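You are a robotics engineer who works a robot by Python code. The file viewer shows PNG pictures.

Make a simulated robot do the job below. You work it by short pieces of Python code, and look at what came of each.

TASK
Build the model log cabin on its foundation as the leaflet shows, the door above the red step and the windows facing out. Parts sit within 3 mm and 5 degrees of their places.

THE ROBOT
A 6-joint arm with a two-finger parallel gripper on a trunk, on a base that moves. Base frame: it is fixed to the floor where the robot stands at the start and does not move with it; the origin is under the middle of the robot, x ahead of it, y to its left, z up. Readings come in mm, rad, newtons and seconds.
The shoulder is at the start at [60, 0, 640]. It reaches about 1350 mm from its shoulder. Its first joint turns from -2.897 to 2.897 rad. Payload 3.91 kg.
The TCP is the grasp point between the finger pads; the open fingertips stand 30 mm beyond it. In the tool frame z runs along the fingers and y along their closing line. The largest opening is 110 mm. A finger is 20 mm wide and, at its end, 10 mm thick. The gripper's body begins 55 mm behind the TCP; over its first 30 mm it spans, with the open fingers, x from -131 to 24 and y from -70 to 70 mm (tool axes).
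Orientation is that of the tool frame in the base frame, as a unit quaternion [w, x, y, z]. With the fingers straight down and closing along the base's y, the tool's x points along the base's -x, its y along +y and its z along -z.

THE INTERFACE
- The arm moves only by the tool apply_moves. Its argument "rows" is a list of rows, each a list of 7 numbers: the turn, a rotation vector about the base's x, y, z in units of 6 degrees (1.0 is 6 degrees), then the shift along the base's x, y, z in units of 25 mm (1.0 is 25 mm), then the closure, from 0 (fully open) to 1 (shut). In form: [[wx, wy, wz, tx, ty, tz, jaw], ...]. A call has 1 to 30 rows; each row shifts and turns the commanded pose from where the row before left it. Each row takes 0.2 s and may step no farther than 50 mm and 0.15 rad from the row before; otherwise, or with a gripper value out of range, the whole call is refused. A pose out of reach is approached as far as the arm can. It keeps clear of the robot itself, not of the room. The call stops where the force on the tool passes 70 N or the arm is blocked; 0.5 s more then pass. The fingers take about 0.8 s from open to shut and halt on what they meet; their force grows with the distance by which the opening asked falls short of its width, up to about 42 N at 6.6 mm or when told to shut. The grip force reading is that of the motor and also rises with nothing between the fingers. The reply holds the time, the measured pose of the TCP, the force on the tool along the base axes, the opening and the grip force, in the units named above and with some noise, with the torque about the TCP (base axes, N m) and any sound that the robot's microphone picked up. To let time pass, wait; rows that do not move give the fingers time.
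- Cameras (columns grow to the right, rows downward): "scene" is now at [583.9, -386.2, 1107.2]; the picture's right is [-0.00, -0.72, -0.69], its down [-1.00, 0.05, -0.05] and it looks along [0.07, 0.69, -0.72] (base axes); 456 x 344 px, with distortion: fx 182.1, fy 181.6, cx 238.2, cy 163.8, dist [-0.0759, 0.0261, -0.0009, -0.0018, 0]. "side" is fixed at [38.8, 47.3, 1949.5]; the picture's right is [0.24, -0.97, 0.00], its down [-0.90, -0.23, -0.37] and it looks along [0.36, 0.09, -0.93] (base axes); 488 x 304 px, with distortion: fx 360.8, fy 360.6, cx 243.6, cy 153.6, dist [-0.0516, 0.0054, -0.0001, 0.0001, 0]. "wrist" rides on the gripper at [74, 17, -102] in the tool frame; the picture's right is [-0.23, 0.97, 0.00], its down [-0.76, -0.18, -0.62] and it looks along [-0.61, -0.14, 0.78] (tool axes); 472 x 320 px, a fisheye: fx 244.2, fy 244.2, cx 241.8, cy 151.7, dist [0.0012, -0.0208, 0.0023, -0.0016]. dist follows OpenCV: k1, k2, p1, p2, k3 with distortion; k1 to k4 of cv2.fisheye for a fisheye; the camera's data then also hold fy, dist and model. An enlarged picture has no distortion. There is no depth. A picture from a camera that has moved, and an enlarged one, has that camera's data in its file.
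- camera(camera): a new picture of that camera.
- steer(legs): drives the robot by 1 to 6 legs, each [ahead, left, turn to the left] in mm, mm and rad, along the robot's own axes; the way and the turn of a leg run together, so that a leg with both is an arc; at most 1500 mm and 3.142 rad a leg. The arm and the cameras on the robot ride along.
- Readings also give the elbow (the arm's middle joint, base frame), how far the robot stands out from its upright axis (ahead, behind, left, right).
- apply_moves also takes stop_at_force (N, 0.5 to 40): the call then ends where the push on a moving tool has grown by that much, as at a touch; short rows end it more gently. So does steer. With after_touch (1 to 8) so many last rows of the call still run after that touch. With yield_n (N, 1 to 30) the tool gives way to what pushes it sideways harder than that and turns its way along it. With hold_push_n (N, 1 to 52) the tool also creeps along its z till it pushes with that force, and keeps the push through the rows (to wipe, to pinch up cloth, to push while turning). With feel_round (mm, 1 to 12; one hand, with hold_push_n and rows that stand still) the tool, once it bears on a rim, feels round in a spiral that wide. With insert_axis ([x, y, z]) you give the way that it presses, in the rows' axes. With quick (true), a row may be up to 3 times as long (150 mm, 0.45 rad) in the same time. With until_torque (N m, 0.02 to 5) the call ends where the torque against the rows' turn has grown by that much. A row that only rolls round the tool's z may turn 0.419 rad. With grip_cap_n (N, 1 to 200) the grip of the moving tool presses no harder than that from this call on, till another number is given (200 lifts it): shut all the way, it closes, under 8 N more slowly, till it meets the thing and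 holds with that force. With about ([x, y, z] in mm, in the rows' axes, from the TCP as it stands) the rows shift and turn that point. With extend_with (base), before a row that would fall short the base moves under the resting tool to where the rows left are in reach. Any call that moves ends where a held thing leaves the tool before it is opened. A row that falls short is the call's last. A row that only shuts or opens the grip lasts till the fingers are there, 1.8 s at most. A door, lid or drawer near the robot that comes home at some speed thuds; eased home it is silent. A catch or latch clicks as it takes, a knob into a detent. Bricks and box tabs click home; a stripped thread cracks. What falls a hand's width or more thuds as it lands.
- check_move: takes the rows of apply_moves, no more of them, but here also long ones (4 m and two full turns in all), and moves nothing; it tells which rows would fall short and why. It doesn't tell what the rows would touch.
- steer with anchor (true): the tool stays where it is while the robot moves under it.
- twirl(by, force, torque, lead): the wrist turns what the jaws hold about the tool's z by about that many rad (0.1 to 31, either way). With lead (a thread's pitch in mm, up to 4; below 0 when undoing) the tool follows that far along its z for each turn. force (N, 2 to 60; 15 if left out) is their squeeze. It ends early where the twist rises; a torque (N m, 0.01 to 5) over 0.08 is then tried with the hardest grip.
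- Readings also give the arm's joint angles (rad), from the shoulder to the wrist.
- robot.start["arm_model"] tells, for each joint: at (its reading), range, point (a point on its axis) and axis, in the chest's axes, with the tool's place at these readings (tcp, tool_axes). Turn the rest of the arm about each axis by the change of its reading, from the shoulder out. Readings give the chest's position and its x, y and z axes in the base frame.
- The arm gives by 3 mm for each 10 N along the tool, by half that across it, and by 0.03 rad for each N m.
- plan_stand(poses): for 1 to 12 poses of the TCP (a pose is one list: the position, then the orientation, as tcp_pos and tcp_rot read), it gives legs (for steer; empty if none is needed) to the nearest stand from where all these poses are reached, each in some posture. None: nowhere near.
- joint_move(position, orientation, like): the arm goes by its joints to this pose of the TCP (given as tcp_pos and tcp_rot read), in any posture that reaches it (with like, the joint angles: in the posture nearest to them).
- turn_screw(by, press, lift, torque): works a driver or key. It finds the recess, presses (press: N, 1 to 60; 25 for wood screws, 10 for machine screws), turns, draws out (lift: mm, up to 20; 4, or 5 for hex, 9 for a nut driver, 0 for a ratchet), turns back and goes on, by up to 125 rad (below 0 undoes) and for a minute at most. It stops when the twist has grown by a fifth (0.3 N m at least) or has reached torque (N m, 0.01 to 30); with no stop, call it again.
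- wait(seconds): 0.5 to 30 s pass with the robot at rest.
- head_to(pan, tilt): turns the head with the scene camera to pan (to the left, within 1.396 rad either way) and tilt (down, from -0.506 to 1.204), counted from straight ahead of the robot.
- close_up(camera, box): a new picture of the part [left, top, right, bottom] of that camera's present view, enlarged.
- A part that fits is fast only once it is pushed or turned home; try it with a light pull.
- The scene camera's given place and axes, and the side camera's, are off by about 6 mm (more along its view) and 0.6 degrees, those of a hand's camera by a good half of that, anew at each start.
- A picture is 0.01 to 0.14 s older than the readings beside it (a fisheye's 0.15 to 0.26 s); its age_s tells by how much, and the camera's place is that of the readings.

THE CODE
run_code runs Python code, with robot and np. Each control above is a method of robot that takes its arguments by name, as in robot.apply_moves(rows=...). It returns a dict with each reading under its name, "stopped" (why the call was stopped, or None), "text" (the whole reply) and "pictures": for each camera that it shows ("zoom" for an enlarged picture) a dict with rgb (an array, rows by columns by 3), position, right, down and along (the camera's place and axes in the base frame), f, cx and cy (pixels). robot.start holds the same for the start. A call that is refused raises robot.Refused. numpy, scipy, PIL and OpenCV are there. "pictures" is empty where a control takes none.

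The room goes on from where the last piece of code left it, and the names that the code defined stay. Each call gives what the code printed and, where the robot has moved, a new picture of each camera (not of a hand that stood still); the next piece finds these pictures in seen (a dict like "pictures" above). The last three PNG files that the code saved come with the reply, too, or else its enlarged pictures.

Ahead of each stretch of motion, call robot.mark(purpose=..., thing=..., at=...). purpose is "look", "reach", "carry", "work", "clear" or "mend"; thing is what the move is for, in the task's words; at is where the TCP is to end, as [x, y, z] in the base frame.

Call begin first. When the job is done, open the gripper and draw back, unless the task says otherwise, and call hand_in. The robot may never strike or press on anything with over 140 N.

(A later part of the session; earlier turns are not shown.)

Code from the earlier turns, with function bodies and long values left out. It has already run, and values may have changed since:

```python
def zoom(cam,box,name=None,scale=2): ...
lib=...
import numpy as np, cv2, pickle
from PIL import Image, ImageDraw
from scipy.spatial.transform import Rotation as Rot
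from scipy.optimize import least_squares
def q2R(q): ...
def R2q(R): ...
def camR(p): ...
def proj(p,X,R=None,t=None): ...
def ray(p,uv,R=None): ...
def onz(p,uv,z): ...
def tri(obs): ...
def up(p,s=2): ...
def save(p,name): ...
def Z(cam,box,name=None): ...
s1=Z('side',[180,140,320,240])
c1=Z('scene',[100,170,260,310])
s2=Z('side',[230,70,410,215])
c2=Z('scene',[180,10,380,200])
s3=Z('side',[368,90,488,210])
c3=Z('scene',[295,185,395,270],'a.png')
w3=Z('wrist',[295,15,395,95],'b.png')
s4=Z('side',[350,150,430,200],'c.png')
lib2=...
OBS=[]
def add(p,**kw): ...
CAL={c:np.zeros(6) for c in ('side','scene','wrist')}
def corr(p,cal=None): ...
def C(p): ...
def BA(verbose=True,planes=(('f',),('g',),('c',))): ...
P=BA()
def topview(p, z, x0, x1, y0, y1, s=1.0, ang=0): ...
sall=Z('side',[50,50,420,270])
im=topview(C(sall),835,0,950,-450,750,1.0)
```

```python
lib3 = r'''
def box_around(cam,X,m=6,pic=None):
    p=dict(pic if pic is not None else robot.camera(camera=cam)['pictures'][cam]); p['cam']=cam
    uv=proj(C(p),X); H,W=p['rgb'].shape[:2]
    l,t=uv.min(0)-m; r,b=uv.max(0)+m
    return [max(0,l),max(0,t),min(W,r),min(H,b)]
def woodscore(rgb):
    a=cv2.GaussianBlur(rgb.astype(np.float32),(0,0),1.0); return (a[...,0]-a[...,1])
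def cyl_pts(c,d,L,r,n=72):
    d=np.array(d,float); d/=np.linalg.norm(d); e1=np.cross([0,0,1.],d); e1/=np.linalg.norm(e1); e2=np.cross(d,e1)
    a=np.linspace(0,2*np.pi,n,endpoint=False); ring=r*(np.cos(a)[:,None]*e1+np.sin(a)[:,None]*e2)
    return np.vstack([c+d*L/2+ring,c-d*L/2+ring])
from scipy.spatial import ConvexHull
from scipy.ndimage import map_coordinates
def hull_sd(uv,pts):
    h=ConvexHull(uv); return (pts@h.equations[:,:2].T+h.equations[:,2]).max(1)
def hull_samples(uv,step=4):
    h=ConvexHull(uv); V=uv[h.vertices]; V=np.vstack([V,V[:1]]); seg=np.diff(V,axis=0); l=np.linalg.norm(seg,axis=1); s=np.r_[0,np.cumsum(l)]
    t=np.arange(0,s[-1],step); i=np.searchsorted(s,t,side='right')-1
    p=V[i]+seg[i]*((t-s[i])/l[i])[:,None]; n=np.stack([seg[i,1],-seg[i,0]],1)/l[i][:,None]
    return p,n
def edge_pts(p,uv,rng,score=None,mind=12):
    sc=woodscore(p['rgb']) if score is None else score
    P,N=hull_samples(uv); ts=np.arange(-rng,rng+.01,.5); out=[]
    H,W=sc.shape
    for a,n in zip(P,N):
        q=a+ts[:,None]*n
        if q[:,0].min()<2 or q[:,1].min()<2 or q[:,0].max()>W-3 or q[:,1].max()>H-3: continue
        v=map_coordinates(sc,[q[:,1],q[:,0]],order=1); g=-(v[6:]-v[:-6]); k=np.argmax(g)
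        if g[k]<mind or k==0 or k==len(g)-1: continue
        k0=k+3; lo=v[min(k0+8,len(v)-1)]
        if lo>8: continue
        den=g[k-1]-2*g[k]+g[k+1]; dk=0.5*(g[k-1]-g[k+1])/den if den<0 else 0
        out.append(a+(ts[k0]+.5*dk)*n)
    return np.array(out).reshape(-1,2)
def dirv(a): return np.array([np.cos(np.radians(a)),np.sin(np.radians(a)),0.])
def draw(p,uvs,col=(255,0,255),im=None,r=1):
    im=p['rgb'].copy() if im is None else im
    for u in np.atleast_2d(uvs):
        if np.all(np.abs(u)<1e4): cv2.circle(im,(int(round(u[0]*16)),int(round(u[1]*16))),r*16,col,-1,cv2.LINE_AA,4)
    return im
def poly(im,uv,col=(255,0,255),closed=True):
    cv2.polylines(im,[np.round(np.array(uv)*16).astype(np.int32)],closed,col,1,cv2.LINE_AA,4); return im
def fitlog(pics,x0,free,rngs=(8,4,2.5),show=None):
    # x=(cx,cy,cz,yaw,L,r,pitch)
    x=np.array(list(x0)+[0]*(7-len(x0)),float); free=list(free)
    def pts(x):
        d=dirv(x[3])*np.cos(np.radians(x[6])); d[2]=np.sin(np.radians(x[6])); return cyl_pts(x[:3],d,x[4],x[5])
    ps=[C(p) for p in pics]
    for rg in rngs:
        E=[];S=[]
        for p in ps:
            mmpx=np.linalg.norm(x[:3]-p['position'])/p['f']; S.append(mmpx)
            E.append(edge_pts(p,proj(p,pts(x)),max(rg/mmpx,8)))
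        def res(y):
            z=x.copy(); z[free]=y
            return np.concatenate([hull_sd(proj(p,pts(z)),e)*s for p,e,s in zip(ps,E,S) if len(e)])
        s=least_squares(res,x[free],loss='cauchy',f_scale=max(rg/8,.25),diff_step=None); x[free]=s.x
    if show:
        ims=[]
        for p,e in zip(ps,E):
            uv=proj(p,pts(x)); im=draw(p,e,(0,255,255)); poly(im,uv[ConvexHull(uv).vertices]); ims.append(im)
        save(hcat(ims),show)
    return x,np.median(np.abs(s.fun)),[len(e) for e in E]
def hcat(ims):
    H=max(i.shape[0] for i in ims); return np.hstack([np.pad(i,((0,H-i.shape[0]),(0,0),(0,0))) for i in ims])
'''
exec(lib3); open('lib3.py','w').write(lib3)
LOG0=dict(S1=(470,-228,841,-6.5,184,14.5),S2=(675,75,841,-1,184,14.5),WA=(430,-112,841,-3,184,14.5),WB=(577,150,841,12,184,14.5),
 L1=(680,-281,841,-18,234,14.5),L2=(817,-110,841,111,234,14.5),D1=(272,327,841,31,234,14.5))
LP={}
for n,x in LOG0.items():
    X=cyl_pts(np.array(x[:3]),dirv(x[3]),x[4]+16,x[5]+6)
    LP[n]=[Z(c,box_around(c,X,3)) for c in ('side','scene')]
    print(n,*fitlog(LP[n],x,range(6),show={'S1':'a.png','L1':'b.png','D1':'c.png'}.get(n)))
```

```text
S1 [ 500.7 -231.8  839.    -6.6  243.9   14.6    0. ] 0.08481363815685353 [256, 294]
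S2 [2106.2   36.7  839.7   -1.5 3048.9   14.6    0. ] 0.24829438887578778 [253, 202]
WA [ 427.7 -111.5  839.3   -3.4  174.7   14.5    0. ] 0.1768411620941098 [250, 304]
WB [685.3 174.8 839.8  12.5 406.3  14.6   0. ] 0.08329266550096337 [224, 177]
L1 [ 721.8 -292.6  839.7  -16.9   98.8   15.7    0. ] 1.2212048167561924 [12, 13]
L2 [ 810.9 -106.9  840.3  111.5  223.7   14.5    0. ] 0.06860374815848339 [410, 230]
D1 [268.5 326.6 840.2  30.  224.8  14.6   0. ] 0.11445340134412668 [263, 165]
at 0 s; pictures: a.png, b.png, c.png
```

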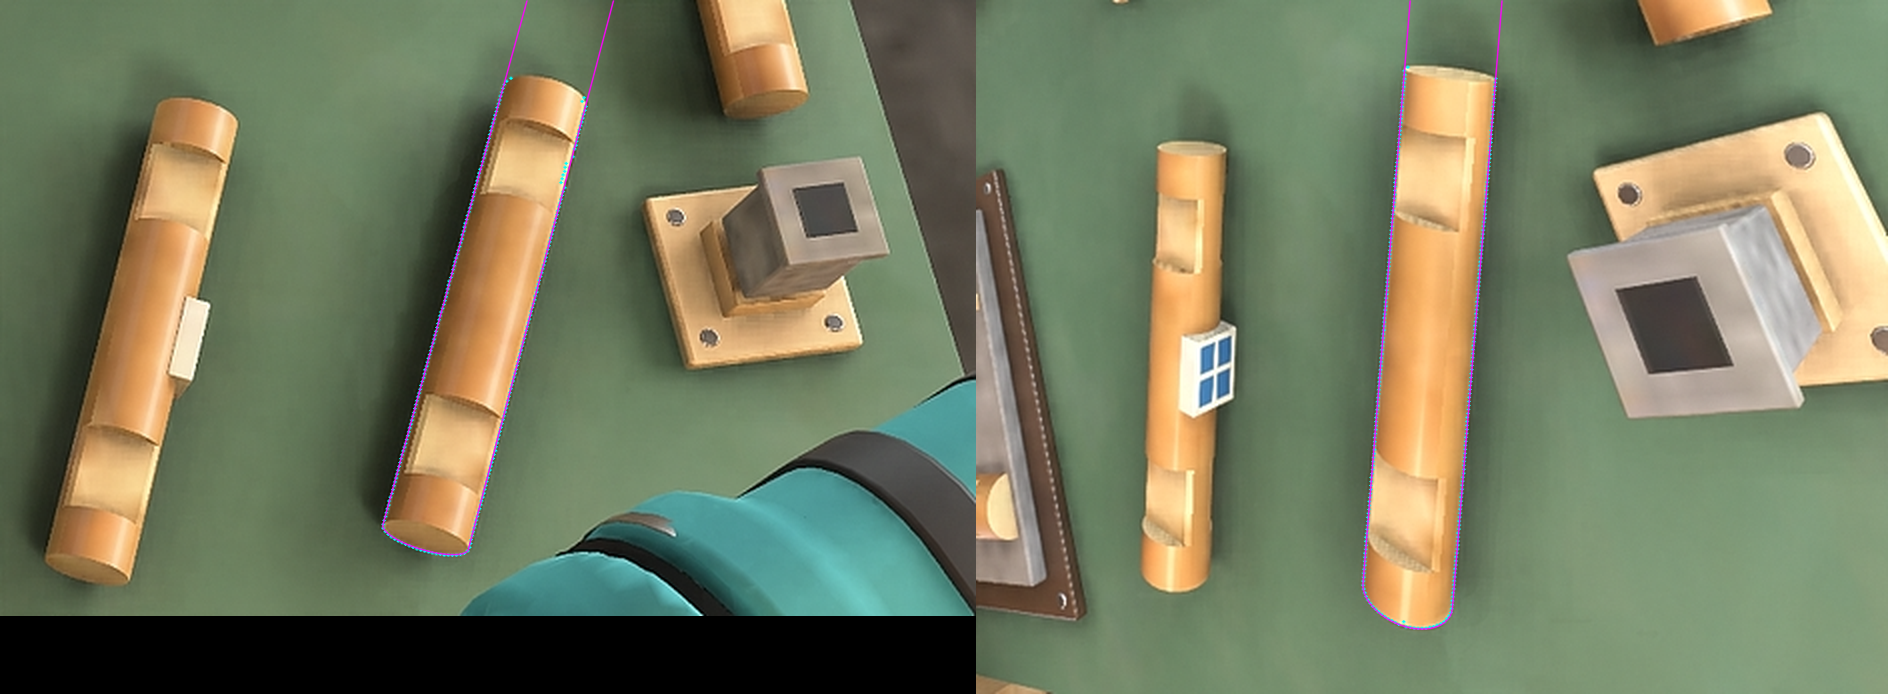

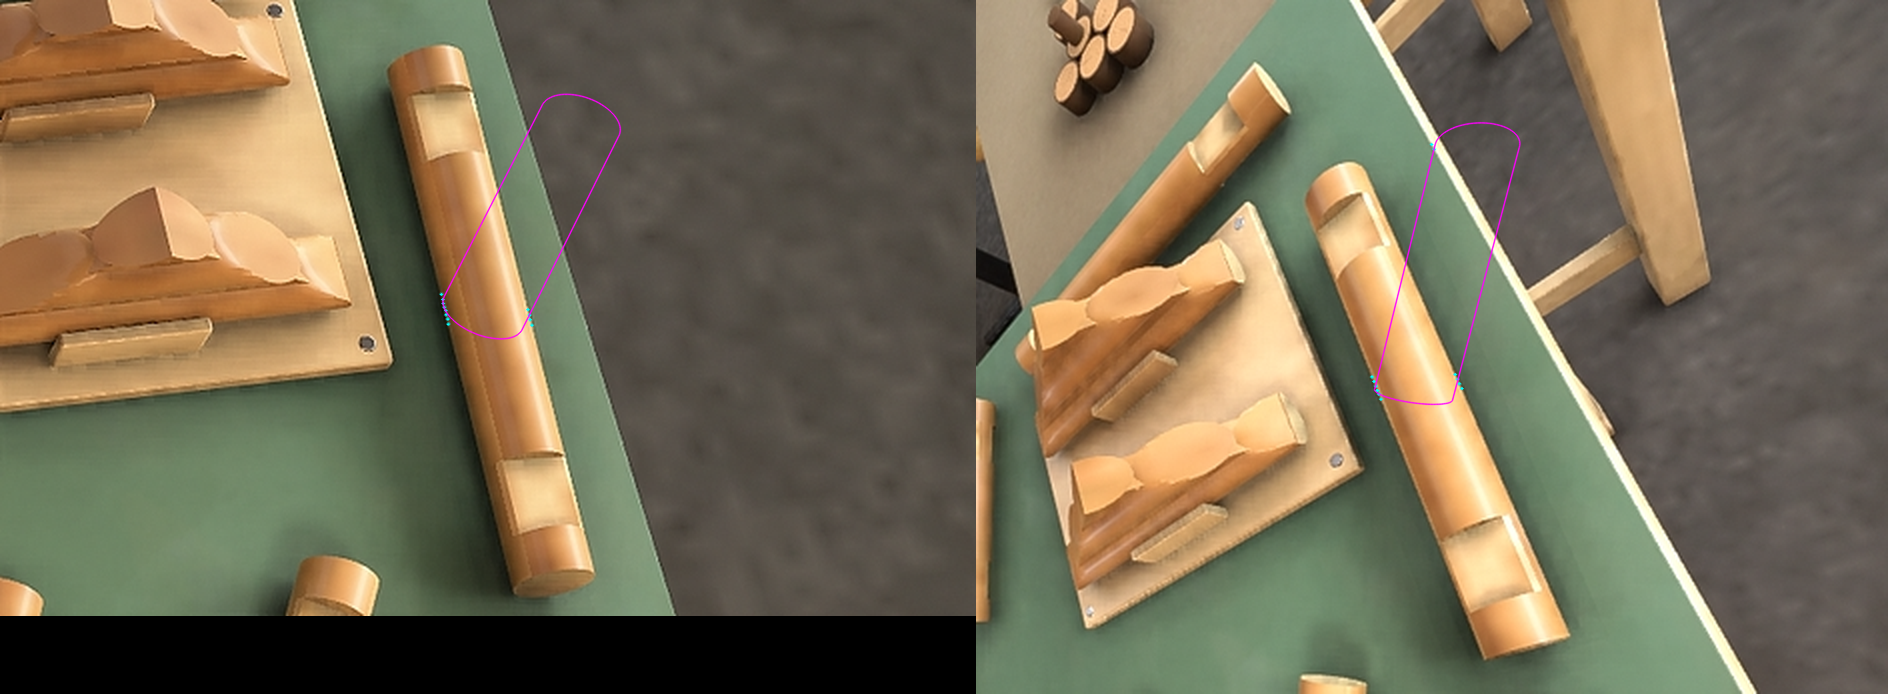

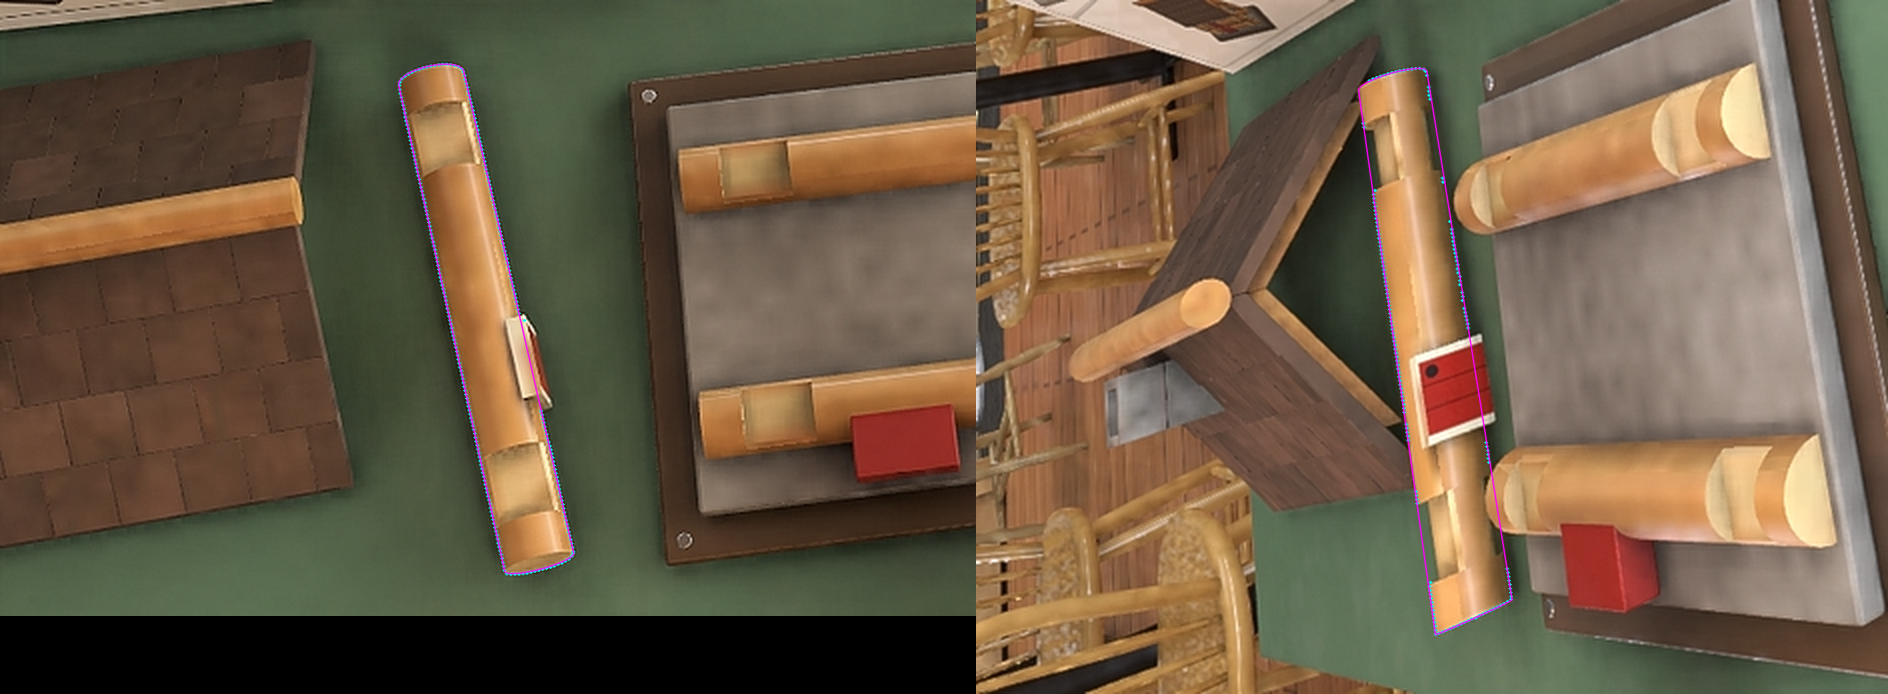

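```python
LOG0=dict(S1=(467,-228,840,-6.6,174.5,14.5),S2=(672,75,840,-1.5,174.5,14.5),WA=(427.7,-111.5,840,-3.4,174.5,14.5),WB=(573,150,840,12.5,174.5,14.5),
 L1=(677,-280,840,20,224.5,14.5),L2=(811,-107,840,111.5,224.5,14.5),D1=(268.5,326.6,840,30,224.5,14.5))
LOG={}
for n,x in LOG0.items():
    x=fitlog(LP[n],x,[0,1,3],rngs=(8,5))[0]
    r=fitlog(LP[n],x,range(6),rngs=(3,2.5)); LOG[n]=r[0]; print(n,r[0].round(2).tolist(),r[1:])
n1=Z('scene',[250,180,326,237],'a.png')
n2=Z('scene',[150,215,226,272],'b.png')
n3=Z('scene',[150,250,226,307],'c.png')
```

```text
S1 [466.31, -227.82, 839.0, -6.6, 174.57, 14.59, 0.0] (np.float64(0.09667864318074662), [277, 315])
S2 [669.75, 75.01, 839.7, -1.54, 174.86, 14.59, 0.0] (np.float64(0.0983682047811984), [272, 224])
WA [427.65, -111.5, 839.28, -3.38, 174.73, 14.51, 0.0] (np.float64(0.1782567543410678), [250, 305])
WB [572.14, 149.86, 839.84, 12.45, 174.65, 14.58, 0.0] (np.float64(0.08612443452249058), [244, 196])
L1 [675.22, -280.53, 838.23, 18.66, 224.07, 14.71, 0.0] (np.float64(0.12336413485654901), [313, 293])
L2 [810.9, -106.88, 840.28, 111.52, 223.66, 14.45, 0.0] (np.float64(0.06976464322705662), [410, 228])
D1 [268.45, 326.59, 840.17, 30.05, 224.78, 14.64, 0.0] (np.float64(0.11970880626990163), [262, 168])
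at 0 s; pictures: a.png, b.png, c.png
```

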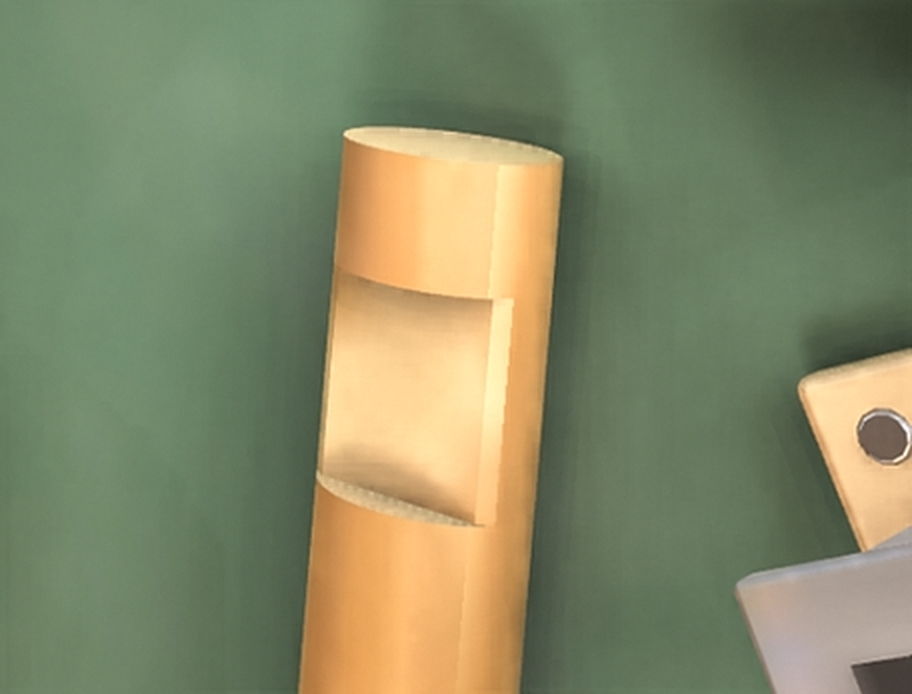

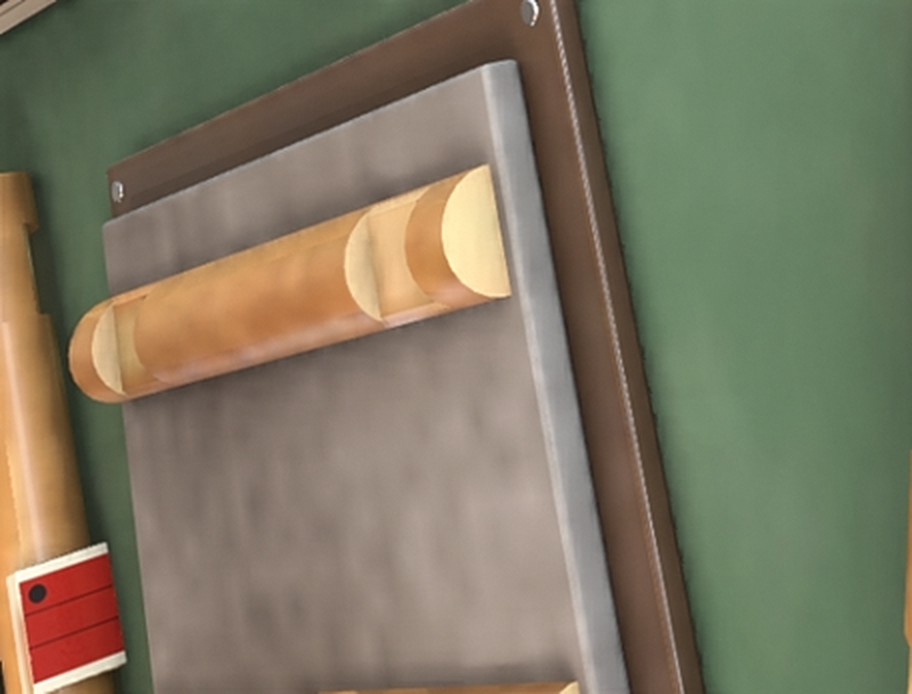

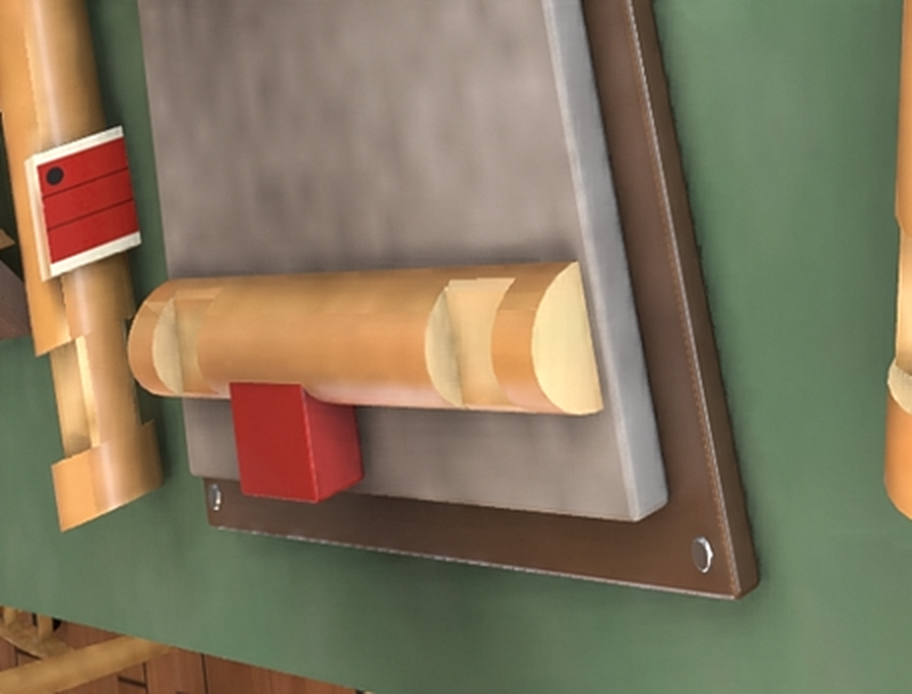

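```python
def oncyl(p,uv,x):
    p=C(p); d=ray(p,uv); a=dirv(x[3]); o=p['position']-x[:3]
    dp=d-a*(d@a); op=o-a*(o@a); A=dp@dp; B=2*op@dp; Cc=op@op-x[5]**2; D=max(B*B-4*A*Cc,0)
    t=(-B-np.sqrt(D))/2/A; X=o+t*d; return np.array([X@a,X@np.cross([0,0,1],a),X[2]])
for uv in [(513,298),(493,298),(489,526),(474,523),(400,287),(400,506),(450,295),(450,165)]: print(uv,oncyl(n1,uv,LOG['S1']).round(2).tolist())
ANG=20.9
FC=np.mean([P[k] for k in ('fFR','fFL','fNR','fNL')],0); FC[2]=0
def toF(X): 
    X=np.array(X,float)-FC; return np.array([X@dirv(ANG),X@dirv(ANG+90),X[2]])
def frF(u,v,z): return FC+u*dirv(ANG)+v*dirv(ANG+90)+np.array([0,0,z])
print(FC,[toF(P[k]) for k in ('fFR','fFL','fNR','fNL')])
s5=Z('side',[230,155,290,230],'a.png')
s6=Z('side',[190,160,250,235],'b.png')
c5=Z('scene',[55,160,175,240],'c.png')
for n in LOG: print(n,toF(LOG[n][:3]),round(LOG[n][3]-ANG,1))
print('shoulder',toF([60,0,640]))
```

```text
(513, 298) [69.57, -13.59, 5.31]
(493, 298) [69.57, -12.17, 8.05]
(489, 526) [39.44, -13.24, 6.12]
(474, 523) [39.89, -12.11, 8.13]
(400, 287) [69.53, -2.16, 14.43]
(400, 506) [40.96, -4.45, 13.89]
(450, 295) [69.54, -8.17, 12.09]
(450, 165) [86.5, -7.03, 12.78]
[334.  133.6   0. ] [array([ 100.2, -125.1,  832.6]), array([101.3, 125.6, 832.7]), array([-100.4, -125.6,  832.8]), array([-101.2,  125.1,  832.7])]
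S1 [  -5.3 -384.8  839. ] -27.5
S2 [ 292.7 -174.5  839.7] -22.4
WA [   0.  -262.3  839.3] -24.3
WB [228.3 -69.7 839.8] -8.4
L1 [ 171.  -508.6  838.2] -2.2
L2 [ 359.7 -394.7  840.3] 90.6
D1 [  7.6 203.7 840.2] 9.1
shoulder [-303.6  -27.   640. ]
at 0 s; pictures: a.png, b.png, c.png
```

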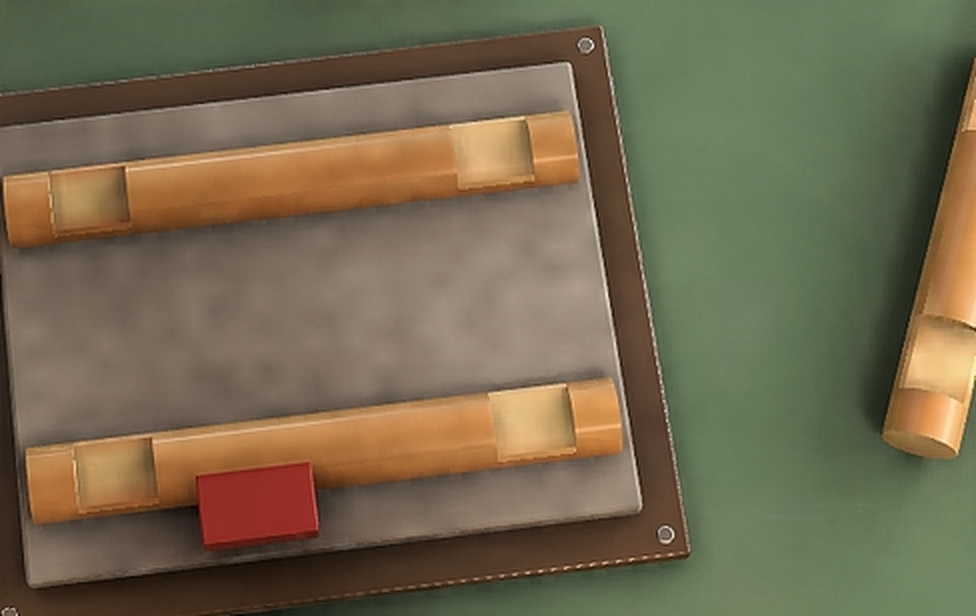

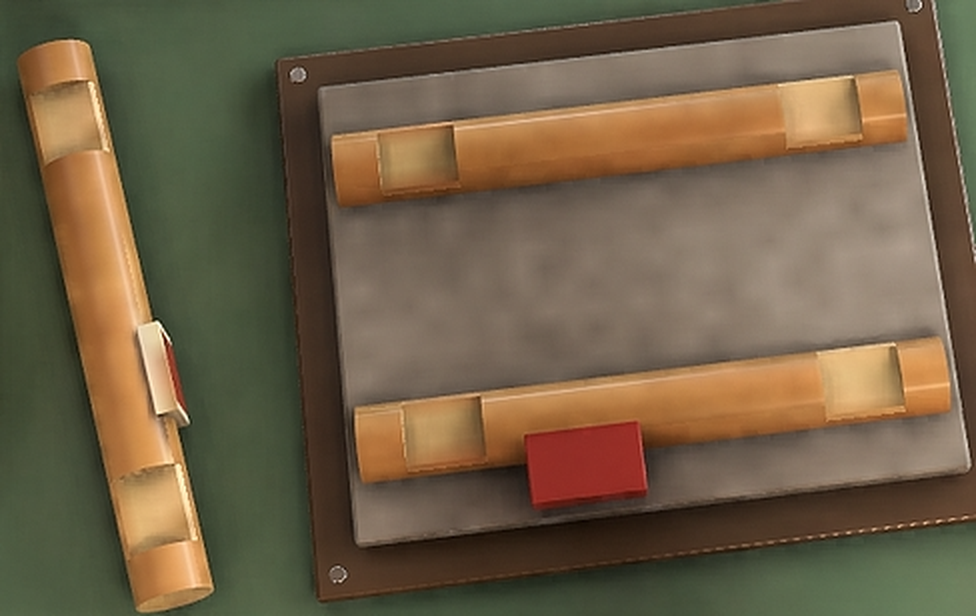

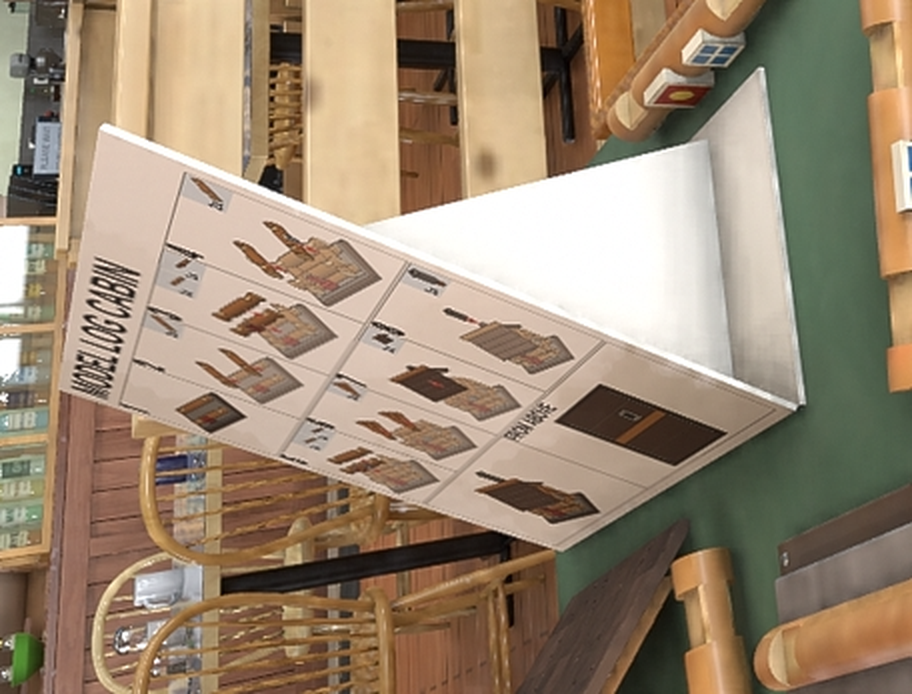

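```python
s7=Z('side',[170,65,250,115]); c7=Z('scene',[125,130,185,185])
s8=Z('side',[130,115,210,165]); s9=Z('side',[70,122,150,172]); s10=Z('side',[55,140,215,240])
def T(*a):
    X,e=tri([(C(a[i]),a[i+1]) for i in range(0,len(a),2)]); return X,toF(X),e
print('leaf top R',*T(s7,(257,31),c5,(104,125)))
print('leaf bot R',*T(s8,(901,426),c5,(800,405)))
print('leaf bot L',*T(s9,(121,504),c5,(562,550)))
print('foot back R',*T(s7,(365,442),c5,(764,68)))
print('leaf top L', *T(Z('side',[48,72,128,122]),(0,131),c5,(62,394)))
print('D2 end',*T(s7,(530,290),c7,(462,226)))
# sill corners
print('far sill end R far',*T(s5,(572,112),n2,(487,165)))
print('far sill end R near',*T(s5,(580,180),n2,(511,295)))
print('near sill end R far',*T(s5,(614,379),n3,(579,262)))
print('near sill end R near',*T(s5,(623,453),n3,(603,411)))
print('slab FR',*T(s5,(570,63),n2,(483,66)))
print('slab NR',*T(s5,(640,511),n3,(636,519)))
print('step NR top',*T(s5,(319,530),n3,(316,501)))
print('ridge end R',*T(s10,(579,265),c1,(200,417)))
print('ridge end L',*T(s10,(112,342),c1,(130,450)))
print('roof eave FR',*T(s10,(591,135),c1,(296,265)))
c8=Z('scene',[100,215,176,291],'a.png')
g1=Z('side',[295,85,375,145],'b.png')
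g2=Z('scene',[195,55,295,180],'c.png')
```

```text
leaf top R [ 597.5  335.6 1088.3] [ 318.1   94.7 1088.3] [0.8 0.8]
leaf bot R [458.  284.7 828.3] [169.8  97.  828.3] [0.8 0.8]
leaf bot L [309.2 676.4 831.8] [170.4 515.9 831.8] [0.4 0.4]
foot back R [635.5 352.  826.5] [359.5  96.5 826.5] [0.8 0.8]
leaf top L [ 449.1  719.4 1090.5] [ 316.5  506.2 1090.5] [3.8 3.8]
D2 end [689.6 315.4 840.8] [397.1  43.  840.8] [0.2 0.2]
far sill end R far [438.7  51.4 844.2] [  68.5 -114.1  844.2] [0.1 0.1]
far sill end R near [411.7  42.1 843.3] [  39.9 -113.2  843.3] [0.2 0.2]
near sill end R far [336.7  12.6 843.3] [ -40.6 -114.   843.3] [0.4 0.4]
near sill end R near [309.1   3.1 843.1] [ -69.8 -113.   843.1] [0.1 0.1]
slab FR [459.9  56.8 842.3] [  90.1 -116.6  842.3] [0.4 0.4]
slab NR [289.8  -7.4 841.1] [ -91.6 -115.9  841.1] [0.8 0.8]
step NR top [250.5 107.8 855.9] [-87.2   5.8 855.9] [0.4 0.4]
ridge end R [280.4 397.6 910.3] [ 44.1 265.7 910.3] [0.4 0.4]
ridge end L [186.9 609.3 913.8] [ 32.3 496.9 913.8] [0.5 0.5]
roof eave FR [372.4 444.5 828.3] [146.7 276.8 828.3] [0.7 0.7]
at 0 s; pictures: a.png, b.png, c.png
```

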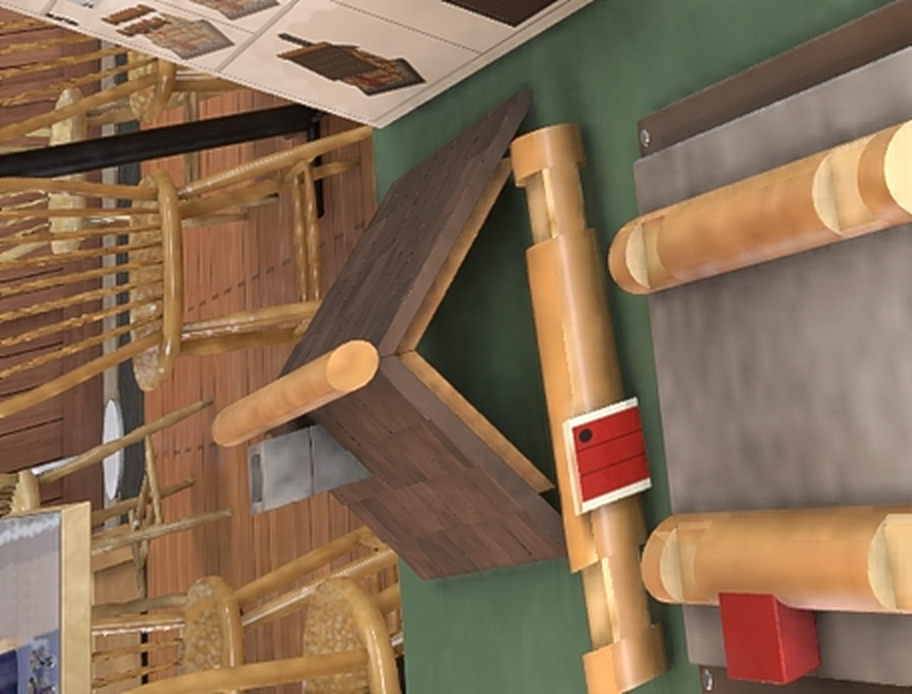

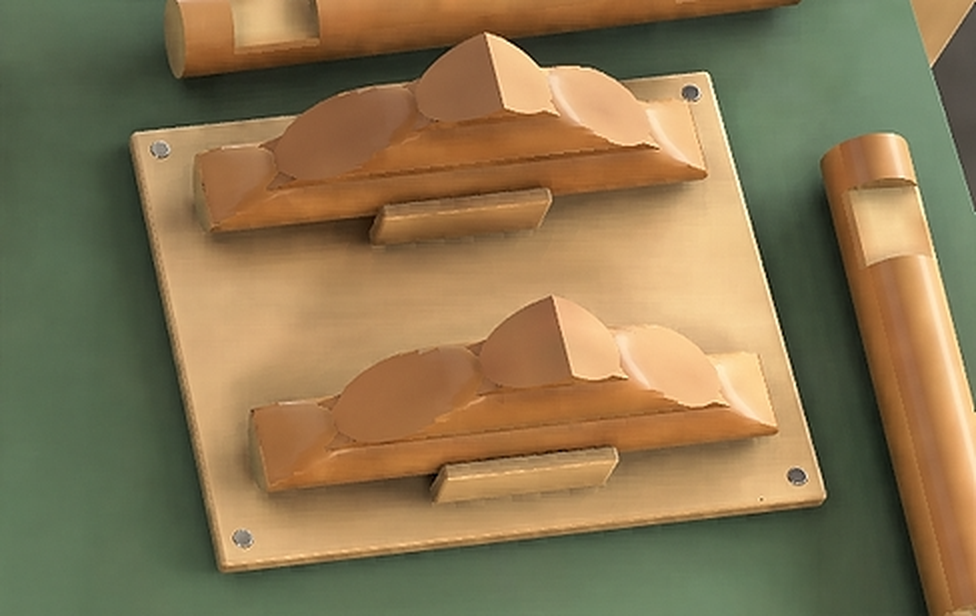

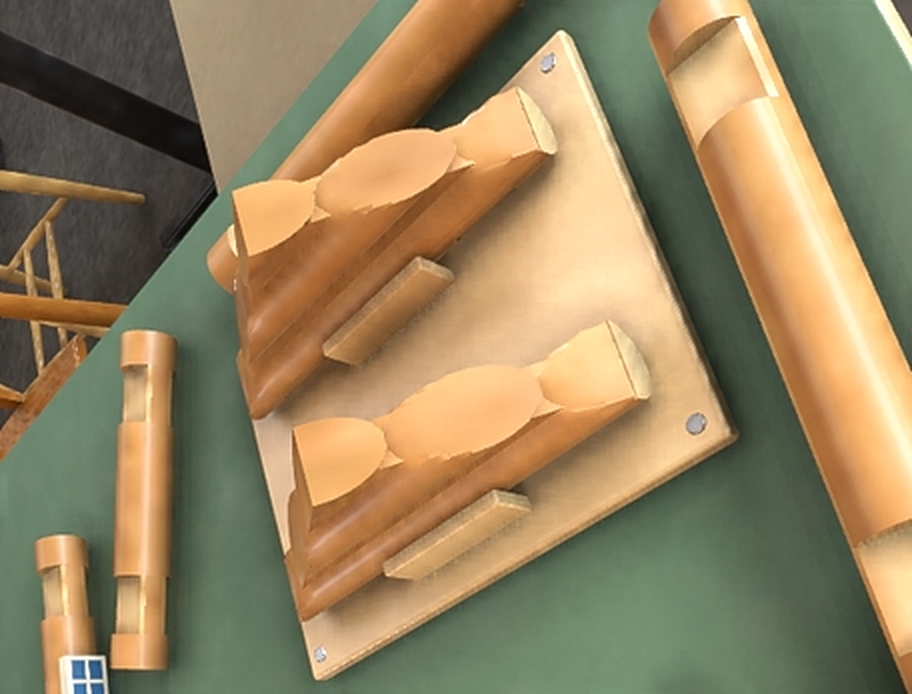

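```python
am=robot.start['arm_model']; CH=np.array(robot.start['chest position']); CA=np.array(robot.start['chest axes'])
print(CA)
def FK(q):
    pts=[np.array(p,float) for p in am['point']]+[np.array(am['tcp'],float)]
    ax=[np.array(a,float) for a in am['axis']]; T_=np.array(am['tool_axes'],float).T
    for i in range(7):
        if np.linalg.norm(ax[i])<.5: continue
        R=Rot.from_rotvec(ax[i]/np.linalg.norm(ax[i])*(q[i]-am['at'][i])).as_matrix()
        for j in range(i+1,8): pts[j]=pts[i]+R@(pts[j]-pts[i])
        for j in range(i+1,7): ax[j]=R@ax[j]
        T_=R@T_
    return np.array(pts)@CA+CH, CA.T@T_, np.array(ax)@CA
pts,T_,ax=FK(robot.start['joint angles']); print(pts,T_)
a1=Z('side',[190,190,370,304]); a2=Z('side',[330,100,488,240])
for p,n in((a1,'a.png'),(a2,'b.png')):
    im=p['rgb'].copy(); poly(im,proj(C(p),pts),(255,255,0),False); draw(p,proj(C(p),pts),im=im,r=4); 
    save(im,n); print(p['f'],[round(float((x-p['position'])@p['along']/p['f']),2) for x in pts])
print([toF(onz(C(s1),uv,825)) for uv in [(500,611),(950,556)]])
```

```text
[[ 1.  0. -0.]
 [ 0.  1.  0.]
 [ 0. -0.  1.]]
[[  59.7   -0.7  489.6]
 [  59.8   -0.7  639.6]
 [  61.7   -2.8  817.4]
 [  97.   -42.1 1231.6]
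 [ 215.5 -173.7 1269.5]
 [ 464.2 -450.  1251.9]
 [ 464.2 -450.  1181.9]
 [ 464.1 -449.9 1046.9]] [[-1. -0. -0.]
 [ 0.  1.  0.]
 [ 0.  0. -1.]]
1911.4 [0.71, 0.64, 0.55, 0.36, 0.35, 0.4, 0.43, 0.5]
1546.6 [0.88, 0.79, 0.68, 0.44, 0.44, 0.49, 0.53, 0.61]
[array([-147. ,  -25.9,  825. ]), array([-147.7, -255.8,  825. ])]
at 0 s; pictures: a.png, b.png
```

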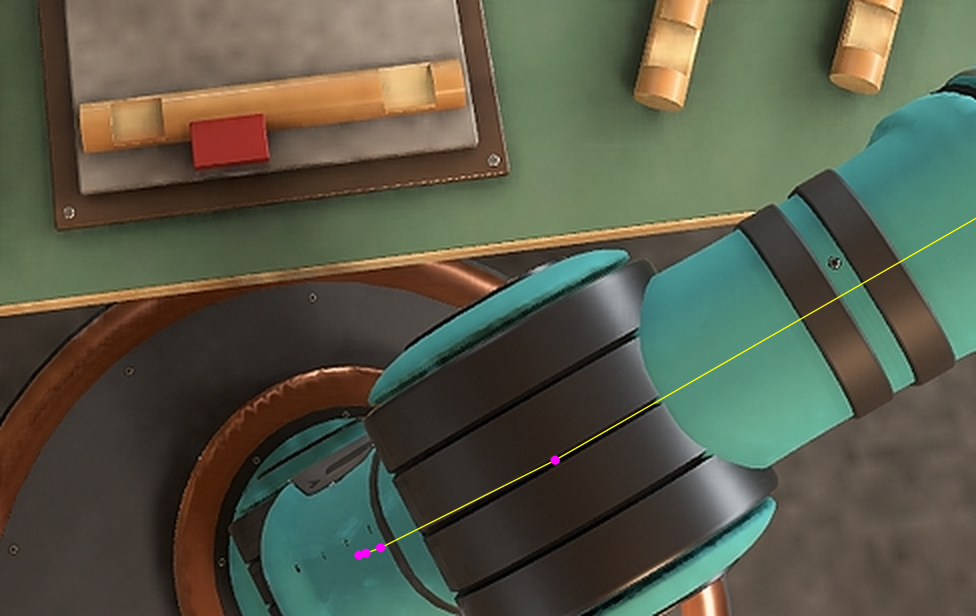

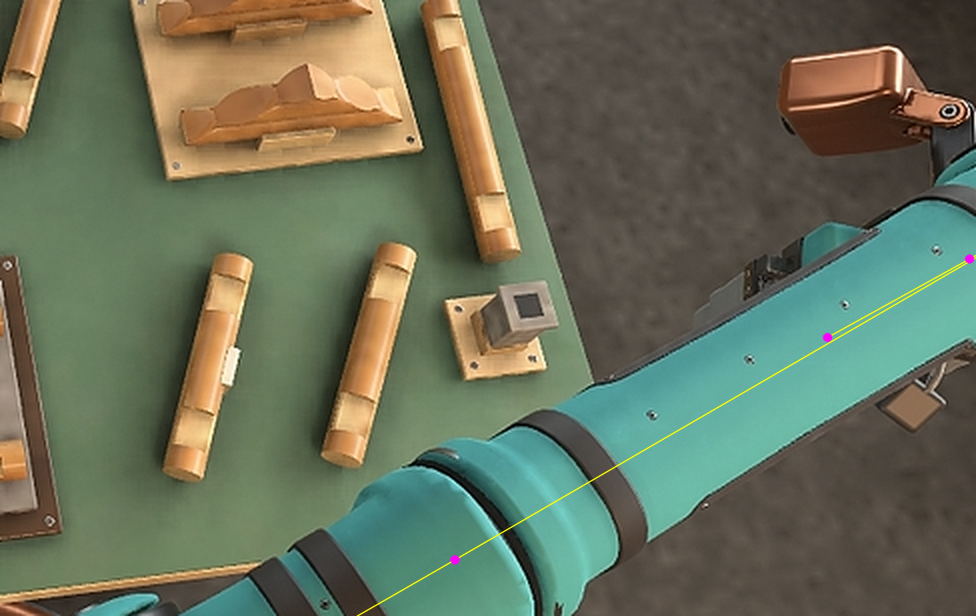

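```python
lib4 = r'''
from scipy.spatial.transform import Slerp
R0=np.diag([-1.,1,-1])
def Rz(a): return Rot.from_euler('z',a,degrees=True).as_matrix()
def Rpsi(psi,lean=0.): return Rz(psi)@R0@Rot.from_euler('y',lean,degrees=True).as_matrix()
def jawof(w): return float(np.clip(1-w/110.,0,1))
ST=dict(last=robot.start,jaw=0.0) if 'ST' not in globals() else ST
def pose(r=None):
    r=ST['last'] if r is None else r
    return np.array(r['tcp_pos'],float),q2R(r['tcp_rot'])
def psi_of(R): return np.degrees(np.arctan2(R[1,1],R[0,1]))-90
def report(r):
    p,R=pose(r); print('t',r['clock'],'tcp',p,'F',toF(p),'psi %.2f'%((psi_of(R)+180)%360-180),'z-axis',(R[:,2]*1000).round(0),'w',r['width'],'gf',r['gripper_force'],'f',r['force'],'tq',r['ft_torque'],'stop',r['stopped'])
    for l in r['text'].split('\n'):
        if any(k in l.lower() for k in ('sound','heard','click','thud','short','stopp')): print('  >',l)
def mkrows(wps,step=36.,rstep=0.125,blend=40.,start=None,jaw0=None,ease=True):
    # wps: list of (pos, rotation vector total from start [rad] or R, jaw)
    p0,Rs=pose() if start is None else start
    j0=ST['jaw'] if jaw0 is None else jaw0
    K=[np.r_[p0,0,0,0,j0]]
    for p,R,j in wps:
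        rv=Rot.from_matrix(R@Rs.T).as_rotvec() if np.shape(R)==(3,3) else np.array(R,float)
        K.append(np.r_[p,rv,j])
    K=np.array(K); D=[K[0]]
    for i in range(1,len(K)-1):
        a,b,c=K[i-1],K[i],K[i+1]; la=np.linalg.norm((b-a)[:3]); lc=np.linalg.norm((c-b)[:3])
        bl=blend[i-1] if np.ndim(blend) else blend
        s=b+(a-b)*min(bl/max(la,1e-6),.5); e=b+(c-b)*min(bl/max(lc,1e-6),.5)
        D+=list(np.linspace(D[-1],s,30)[1:])
        for t in np.linspace(0,1,30)[1:]: D.append((1-t)**2*s+2*t*(1-t)*b+t*t*e)
    D+=list(np.linspace(D[-1],K[-1],30)[1:]); D=np.array(D); d=np.diff(D,axis=0)
    cost=np.maximum(np.linalg.norm(d[:,:3],axis=1)/step,np.linalg.norm(d[:,3:6],axis=1)/rstep)+1e-9
    S=np.r_[0,np.cumsum(cost)]; tot=S[-1]
    n=int(np.ceil(tot+(1.7 if ease and tot>1 else 0)))
    w=np.ones(n)
    if ease and n>=3: w[0]=.5; w[-1]=.3; w[-2]=.7 if n>=4 else 1
    while tot/w.sum()>1.05: w=np.insert(w,len(w)//2,1.)
    s=np.r_[0,np.cumsum(w)]/w.sum()*tot
    Q=np.stack([np.interp(s,S,D[:,k]) for k in range(7)],1); rows=[]
    for a,b in zip(Q[:-1],Q[1:]):
        dr=(Rot.from_rotvec(b[3:6])*Rot.from_rotvec(a[3:6]).inv()).as_rotvec()
        rows.append([float(x) for x in np.r_[np.degrees(dr)/6,(b[:3]-a[:3])/25,np.clip(b[6],0,1)]])
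    return rows
def run(rows,**kw):
    for i in range(0,len(rows),30):
        r=robot.apply_moves(rows=rows[i:i+30],**kw); ST['last']=r; ST['jaw']=rows[i:i+30][-1][6]
        if r['stopped']: break
    report(r); return r
def hold(j,n=1): return [[0,0,0,0,0,0,j]]*n
'''
exec(lib4); open('lib4.py','w').write(lib4)
x=LOG['S1']; tgt=np.array([x[0],x[1],935.])
rows=mkrows([(np.array([466,-290,1010.]),Rpsi(x[3]*.8),jawof(70)),(tgt,Rpsi(x[3]),jawof(60))])
print(len(rows)); print(robot.check_move(rows=rows)['text'])
robot.mark(purpose='reach',thing='first short log',at=[x[0],x[1],861.])
r=run(rows); print(r['text'])
```

```text
9
every row is in reach
t 3.4 tcp [ 464.1 -225.2  934.6] F [  -6.5 -381.6  934.6] psi -6.31 z-axis [   -2.    -8. -1000.] w 59.7 gf 0.1 f [-0.4, 0.2, -0.1] tq [0.0, -0.05, -0.04] stop None
clock: 3.4
tcp_pos: [464.1, -225.2, 934.6]
tcp_rot: [-0.001, 0.055, 0.998, -0.004]
force: [-0.4, 0.2, -0.1]
ft_torque: [0.0, -0.05, -0.04]
width: 59.7
gripper_force: 0.1
joint angles: [0.506, -0.215, 0.0, 2.03, -0.007, 1.323, -0.396]
elbow: [-11.0, 37.6, 1229.1]
joints allow a turn about the tool's z of: [3.316, -2.618]
robot x, y, heading: [3.1, -2.3, 0.001]
stands out: [606.0, 305.0, 305.0, 305.0]
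chest position: [61.9, -0.1, 639.8]
chest axes: [[1.0, 0.0, -0.0018], [0.0, 1.0, 0.0005], [0.0018, -0.0005, 1.0]]
head pan, tilt: [0.766, -0.07]
at 3 s; pictures: scene, wrist, side
```

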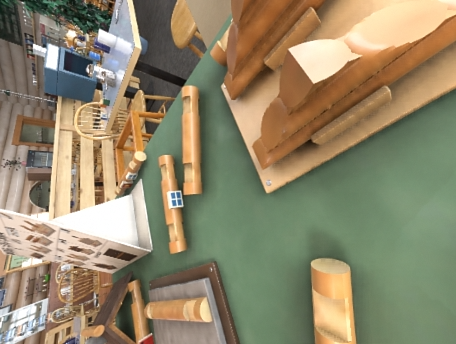

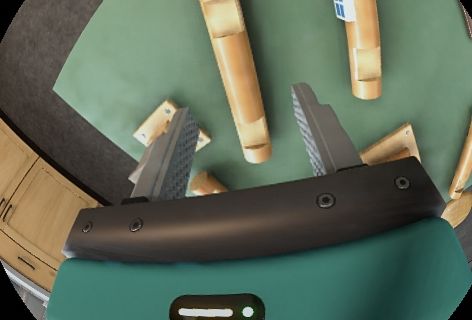

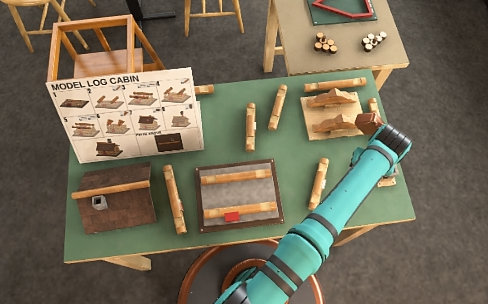

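```python
for i in range(5):
    r=robot.camera(camera='wrist'); print(r.get('tcp_pos'),r.get('tcp_rot'),r['pictures']['wrist']['position'],r['pictures']['wrist']['along'].round(4).tolist(), r.get('clock'))
print(r['text'])
def campic(cam):
    p=dict(robot.camera(camera=cam)['pictures'][cam]); p['cam']=cam; return p
def find_pts(cam,names,out=None,half=9):
    base=campic(cam); H,W=base['rgb'].shape[:2]; res={}; ims=[]
    for n in names:
        uv=proj(C(base),P[n])[0]
        if not(2<uv[0]<W-2 and 2<uv[1]<H-2): continue
        l=np.clip(uv[0]-W/12,0,W-W/6); t=np.clip(uv[1]-H/12,0,H-H/6)
        p=Z(cam,[l,t,l+W/6,t+H/6]); u=proj(C(p),P[n])[0]
        x0,y0=int(u[0])-60,int(u[1])-60
        im=np.pad(p['rgb'],((200,200),(200,200),(0,0)))[y0+200:y0+320,x0+200:x0+320]
        if im.shape[:2]!=(120,120): continue
        im=cv2.resize(im,None,fx=2,fy=2,interpolation=cv2.INTER_CUBIC)
        cv2.drawMarker(im,(int((u[0]-x0)*2+.5),int((u[1]-y0)*2+.5)),(255,0,255),cv2.MARKER_CROSS,10,1); cv2.putText(im,n,(3,14),0,.5,(255,255,0))
        res[n]=(p,x0,y0,len(ims)); ims.append(im)
    if out and ims: save(hcat(ims),out)
    return res
def take(res,**kw):
    for n,(a,b) in kw.items():
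        p,x0,y0,i=res[n]; add(p,**{n:(x0+(a-240*i+.5)/2-.5,y0+(b+.5)/2-.5)})
fw=find_pts('wrist',['cNR','cNL','cFL','cFR','gNR','gNL','gFR'],'a.png'); fs=find_pts('scene',['fFR','fFL','gNL','gFL','gNR','fNR'],'b.png')
wS1=Z('wrist',[170,0,330,175],'c.png')
```

```text
None None [ 393.5 -201.2 1037.5] [0.5855, -0.2115, -0.7825] None
None None [ 393.5 -201.2 1037.5] [0.5855, -0.2115, -0.7825] None
None None [ 393.5 -201.2 1037.5] [0.5855, -0.2115, -0.7825] None
None None [ 393.5 -201.2 1037.5] [0.5855, -0.2115, -0.7825] None
None None [ 393.5 -201.2 1037.5] [0.5855, -0.2115, -0.7825] None
taken
at 3 s; pictures: a.png, b.png, c.png
```

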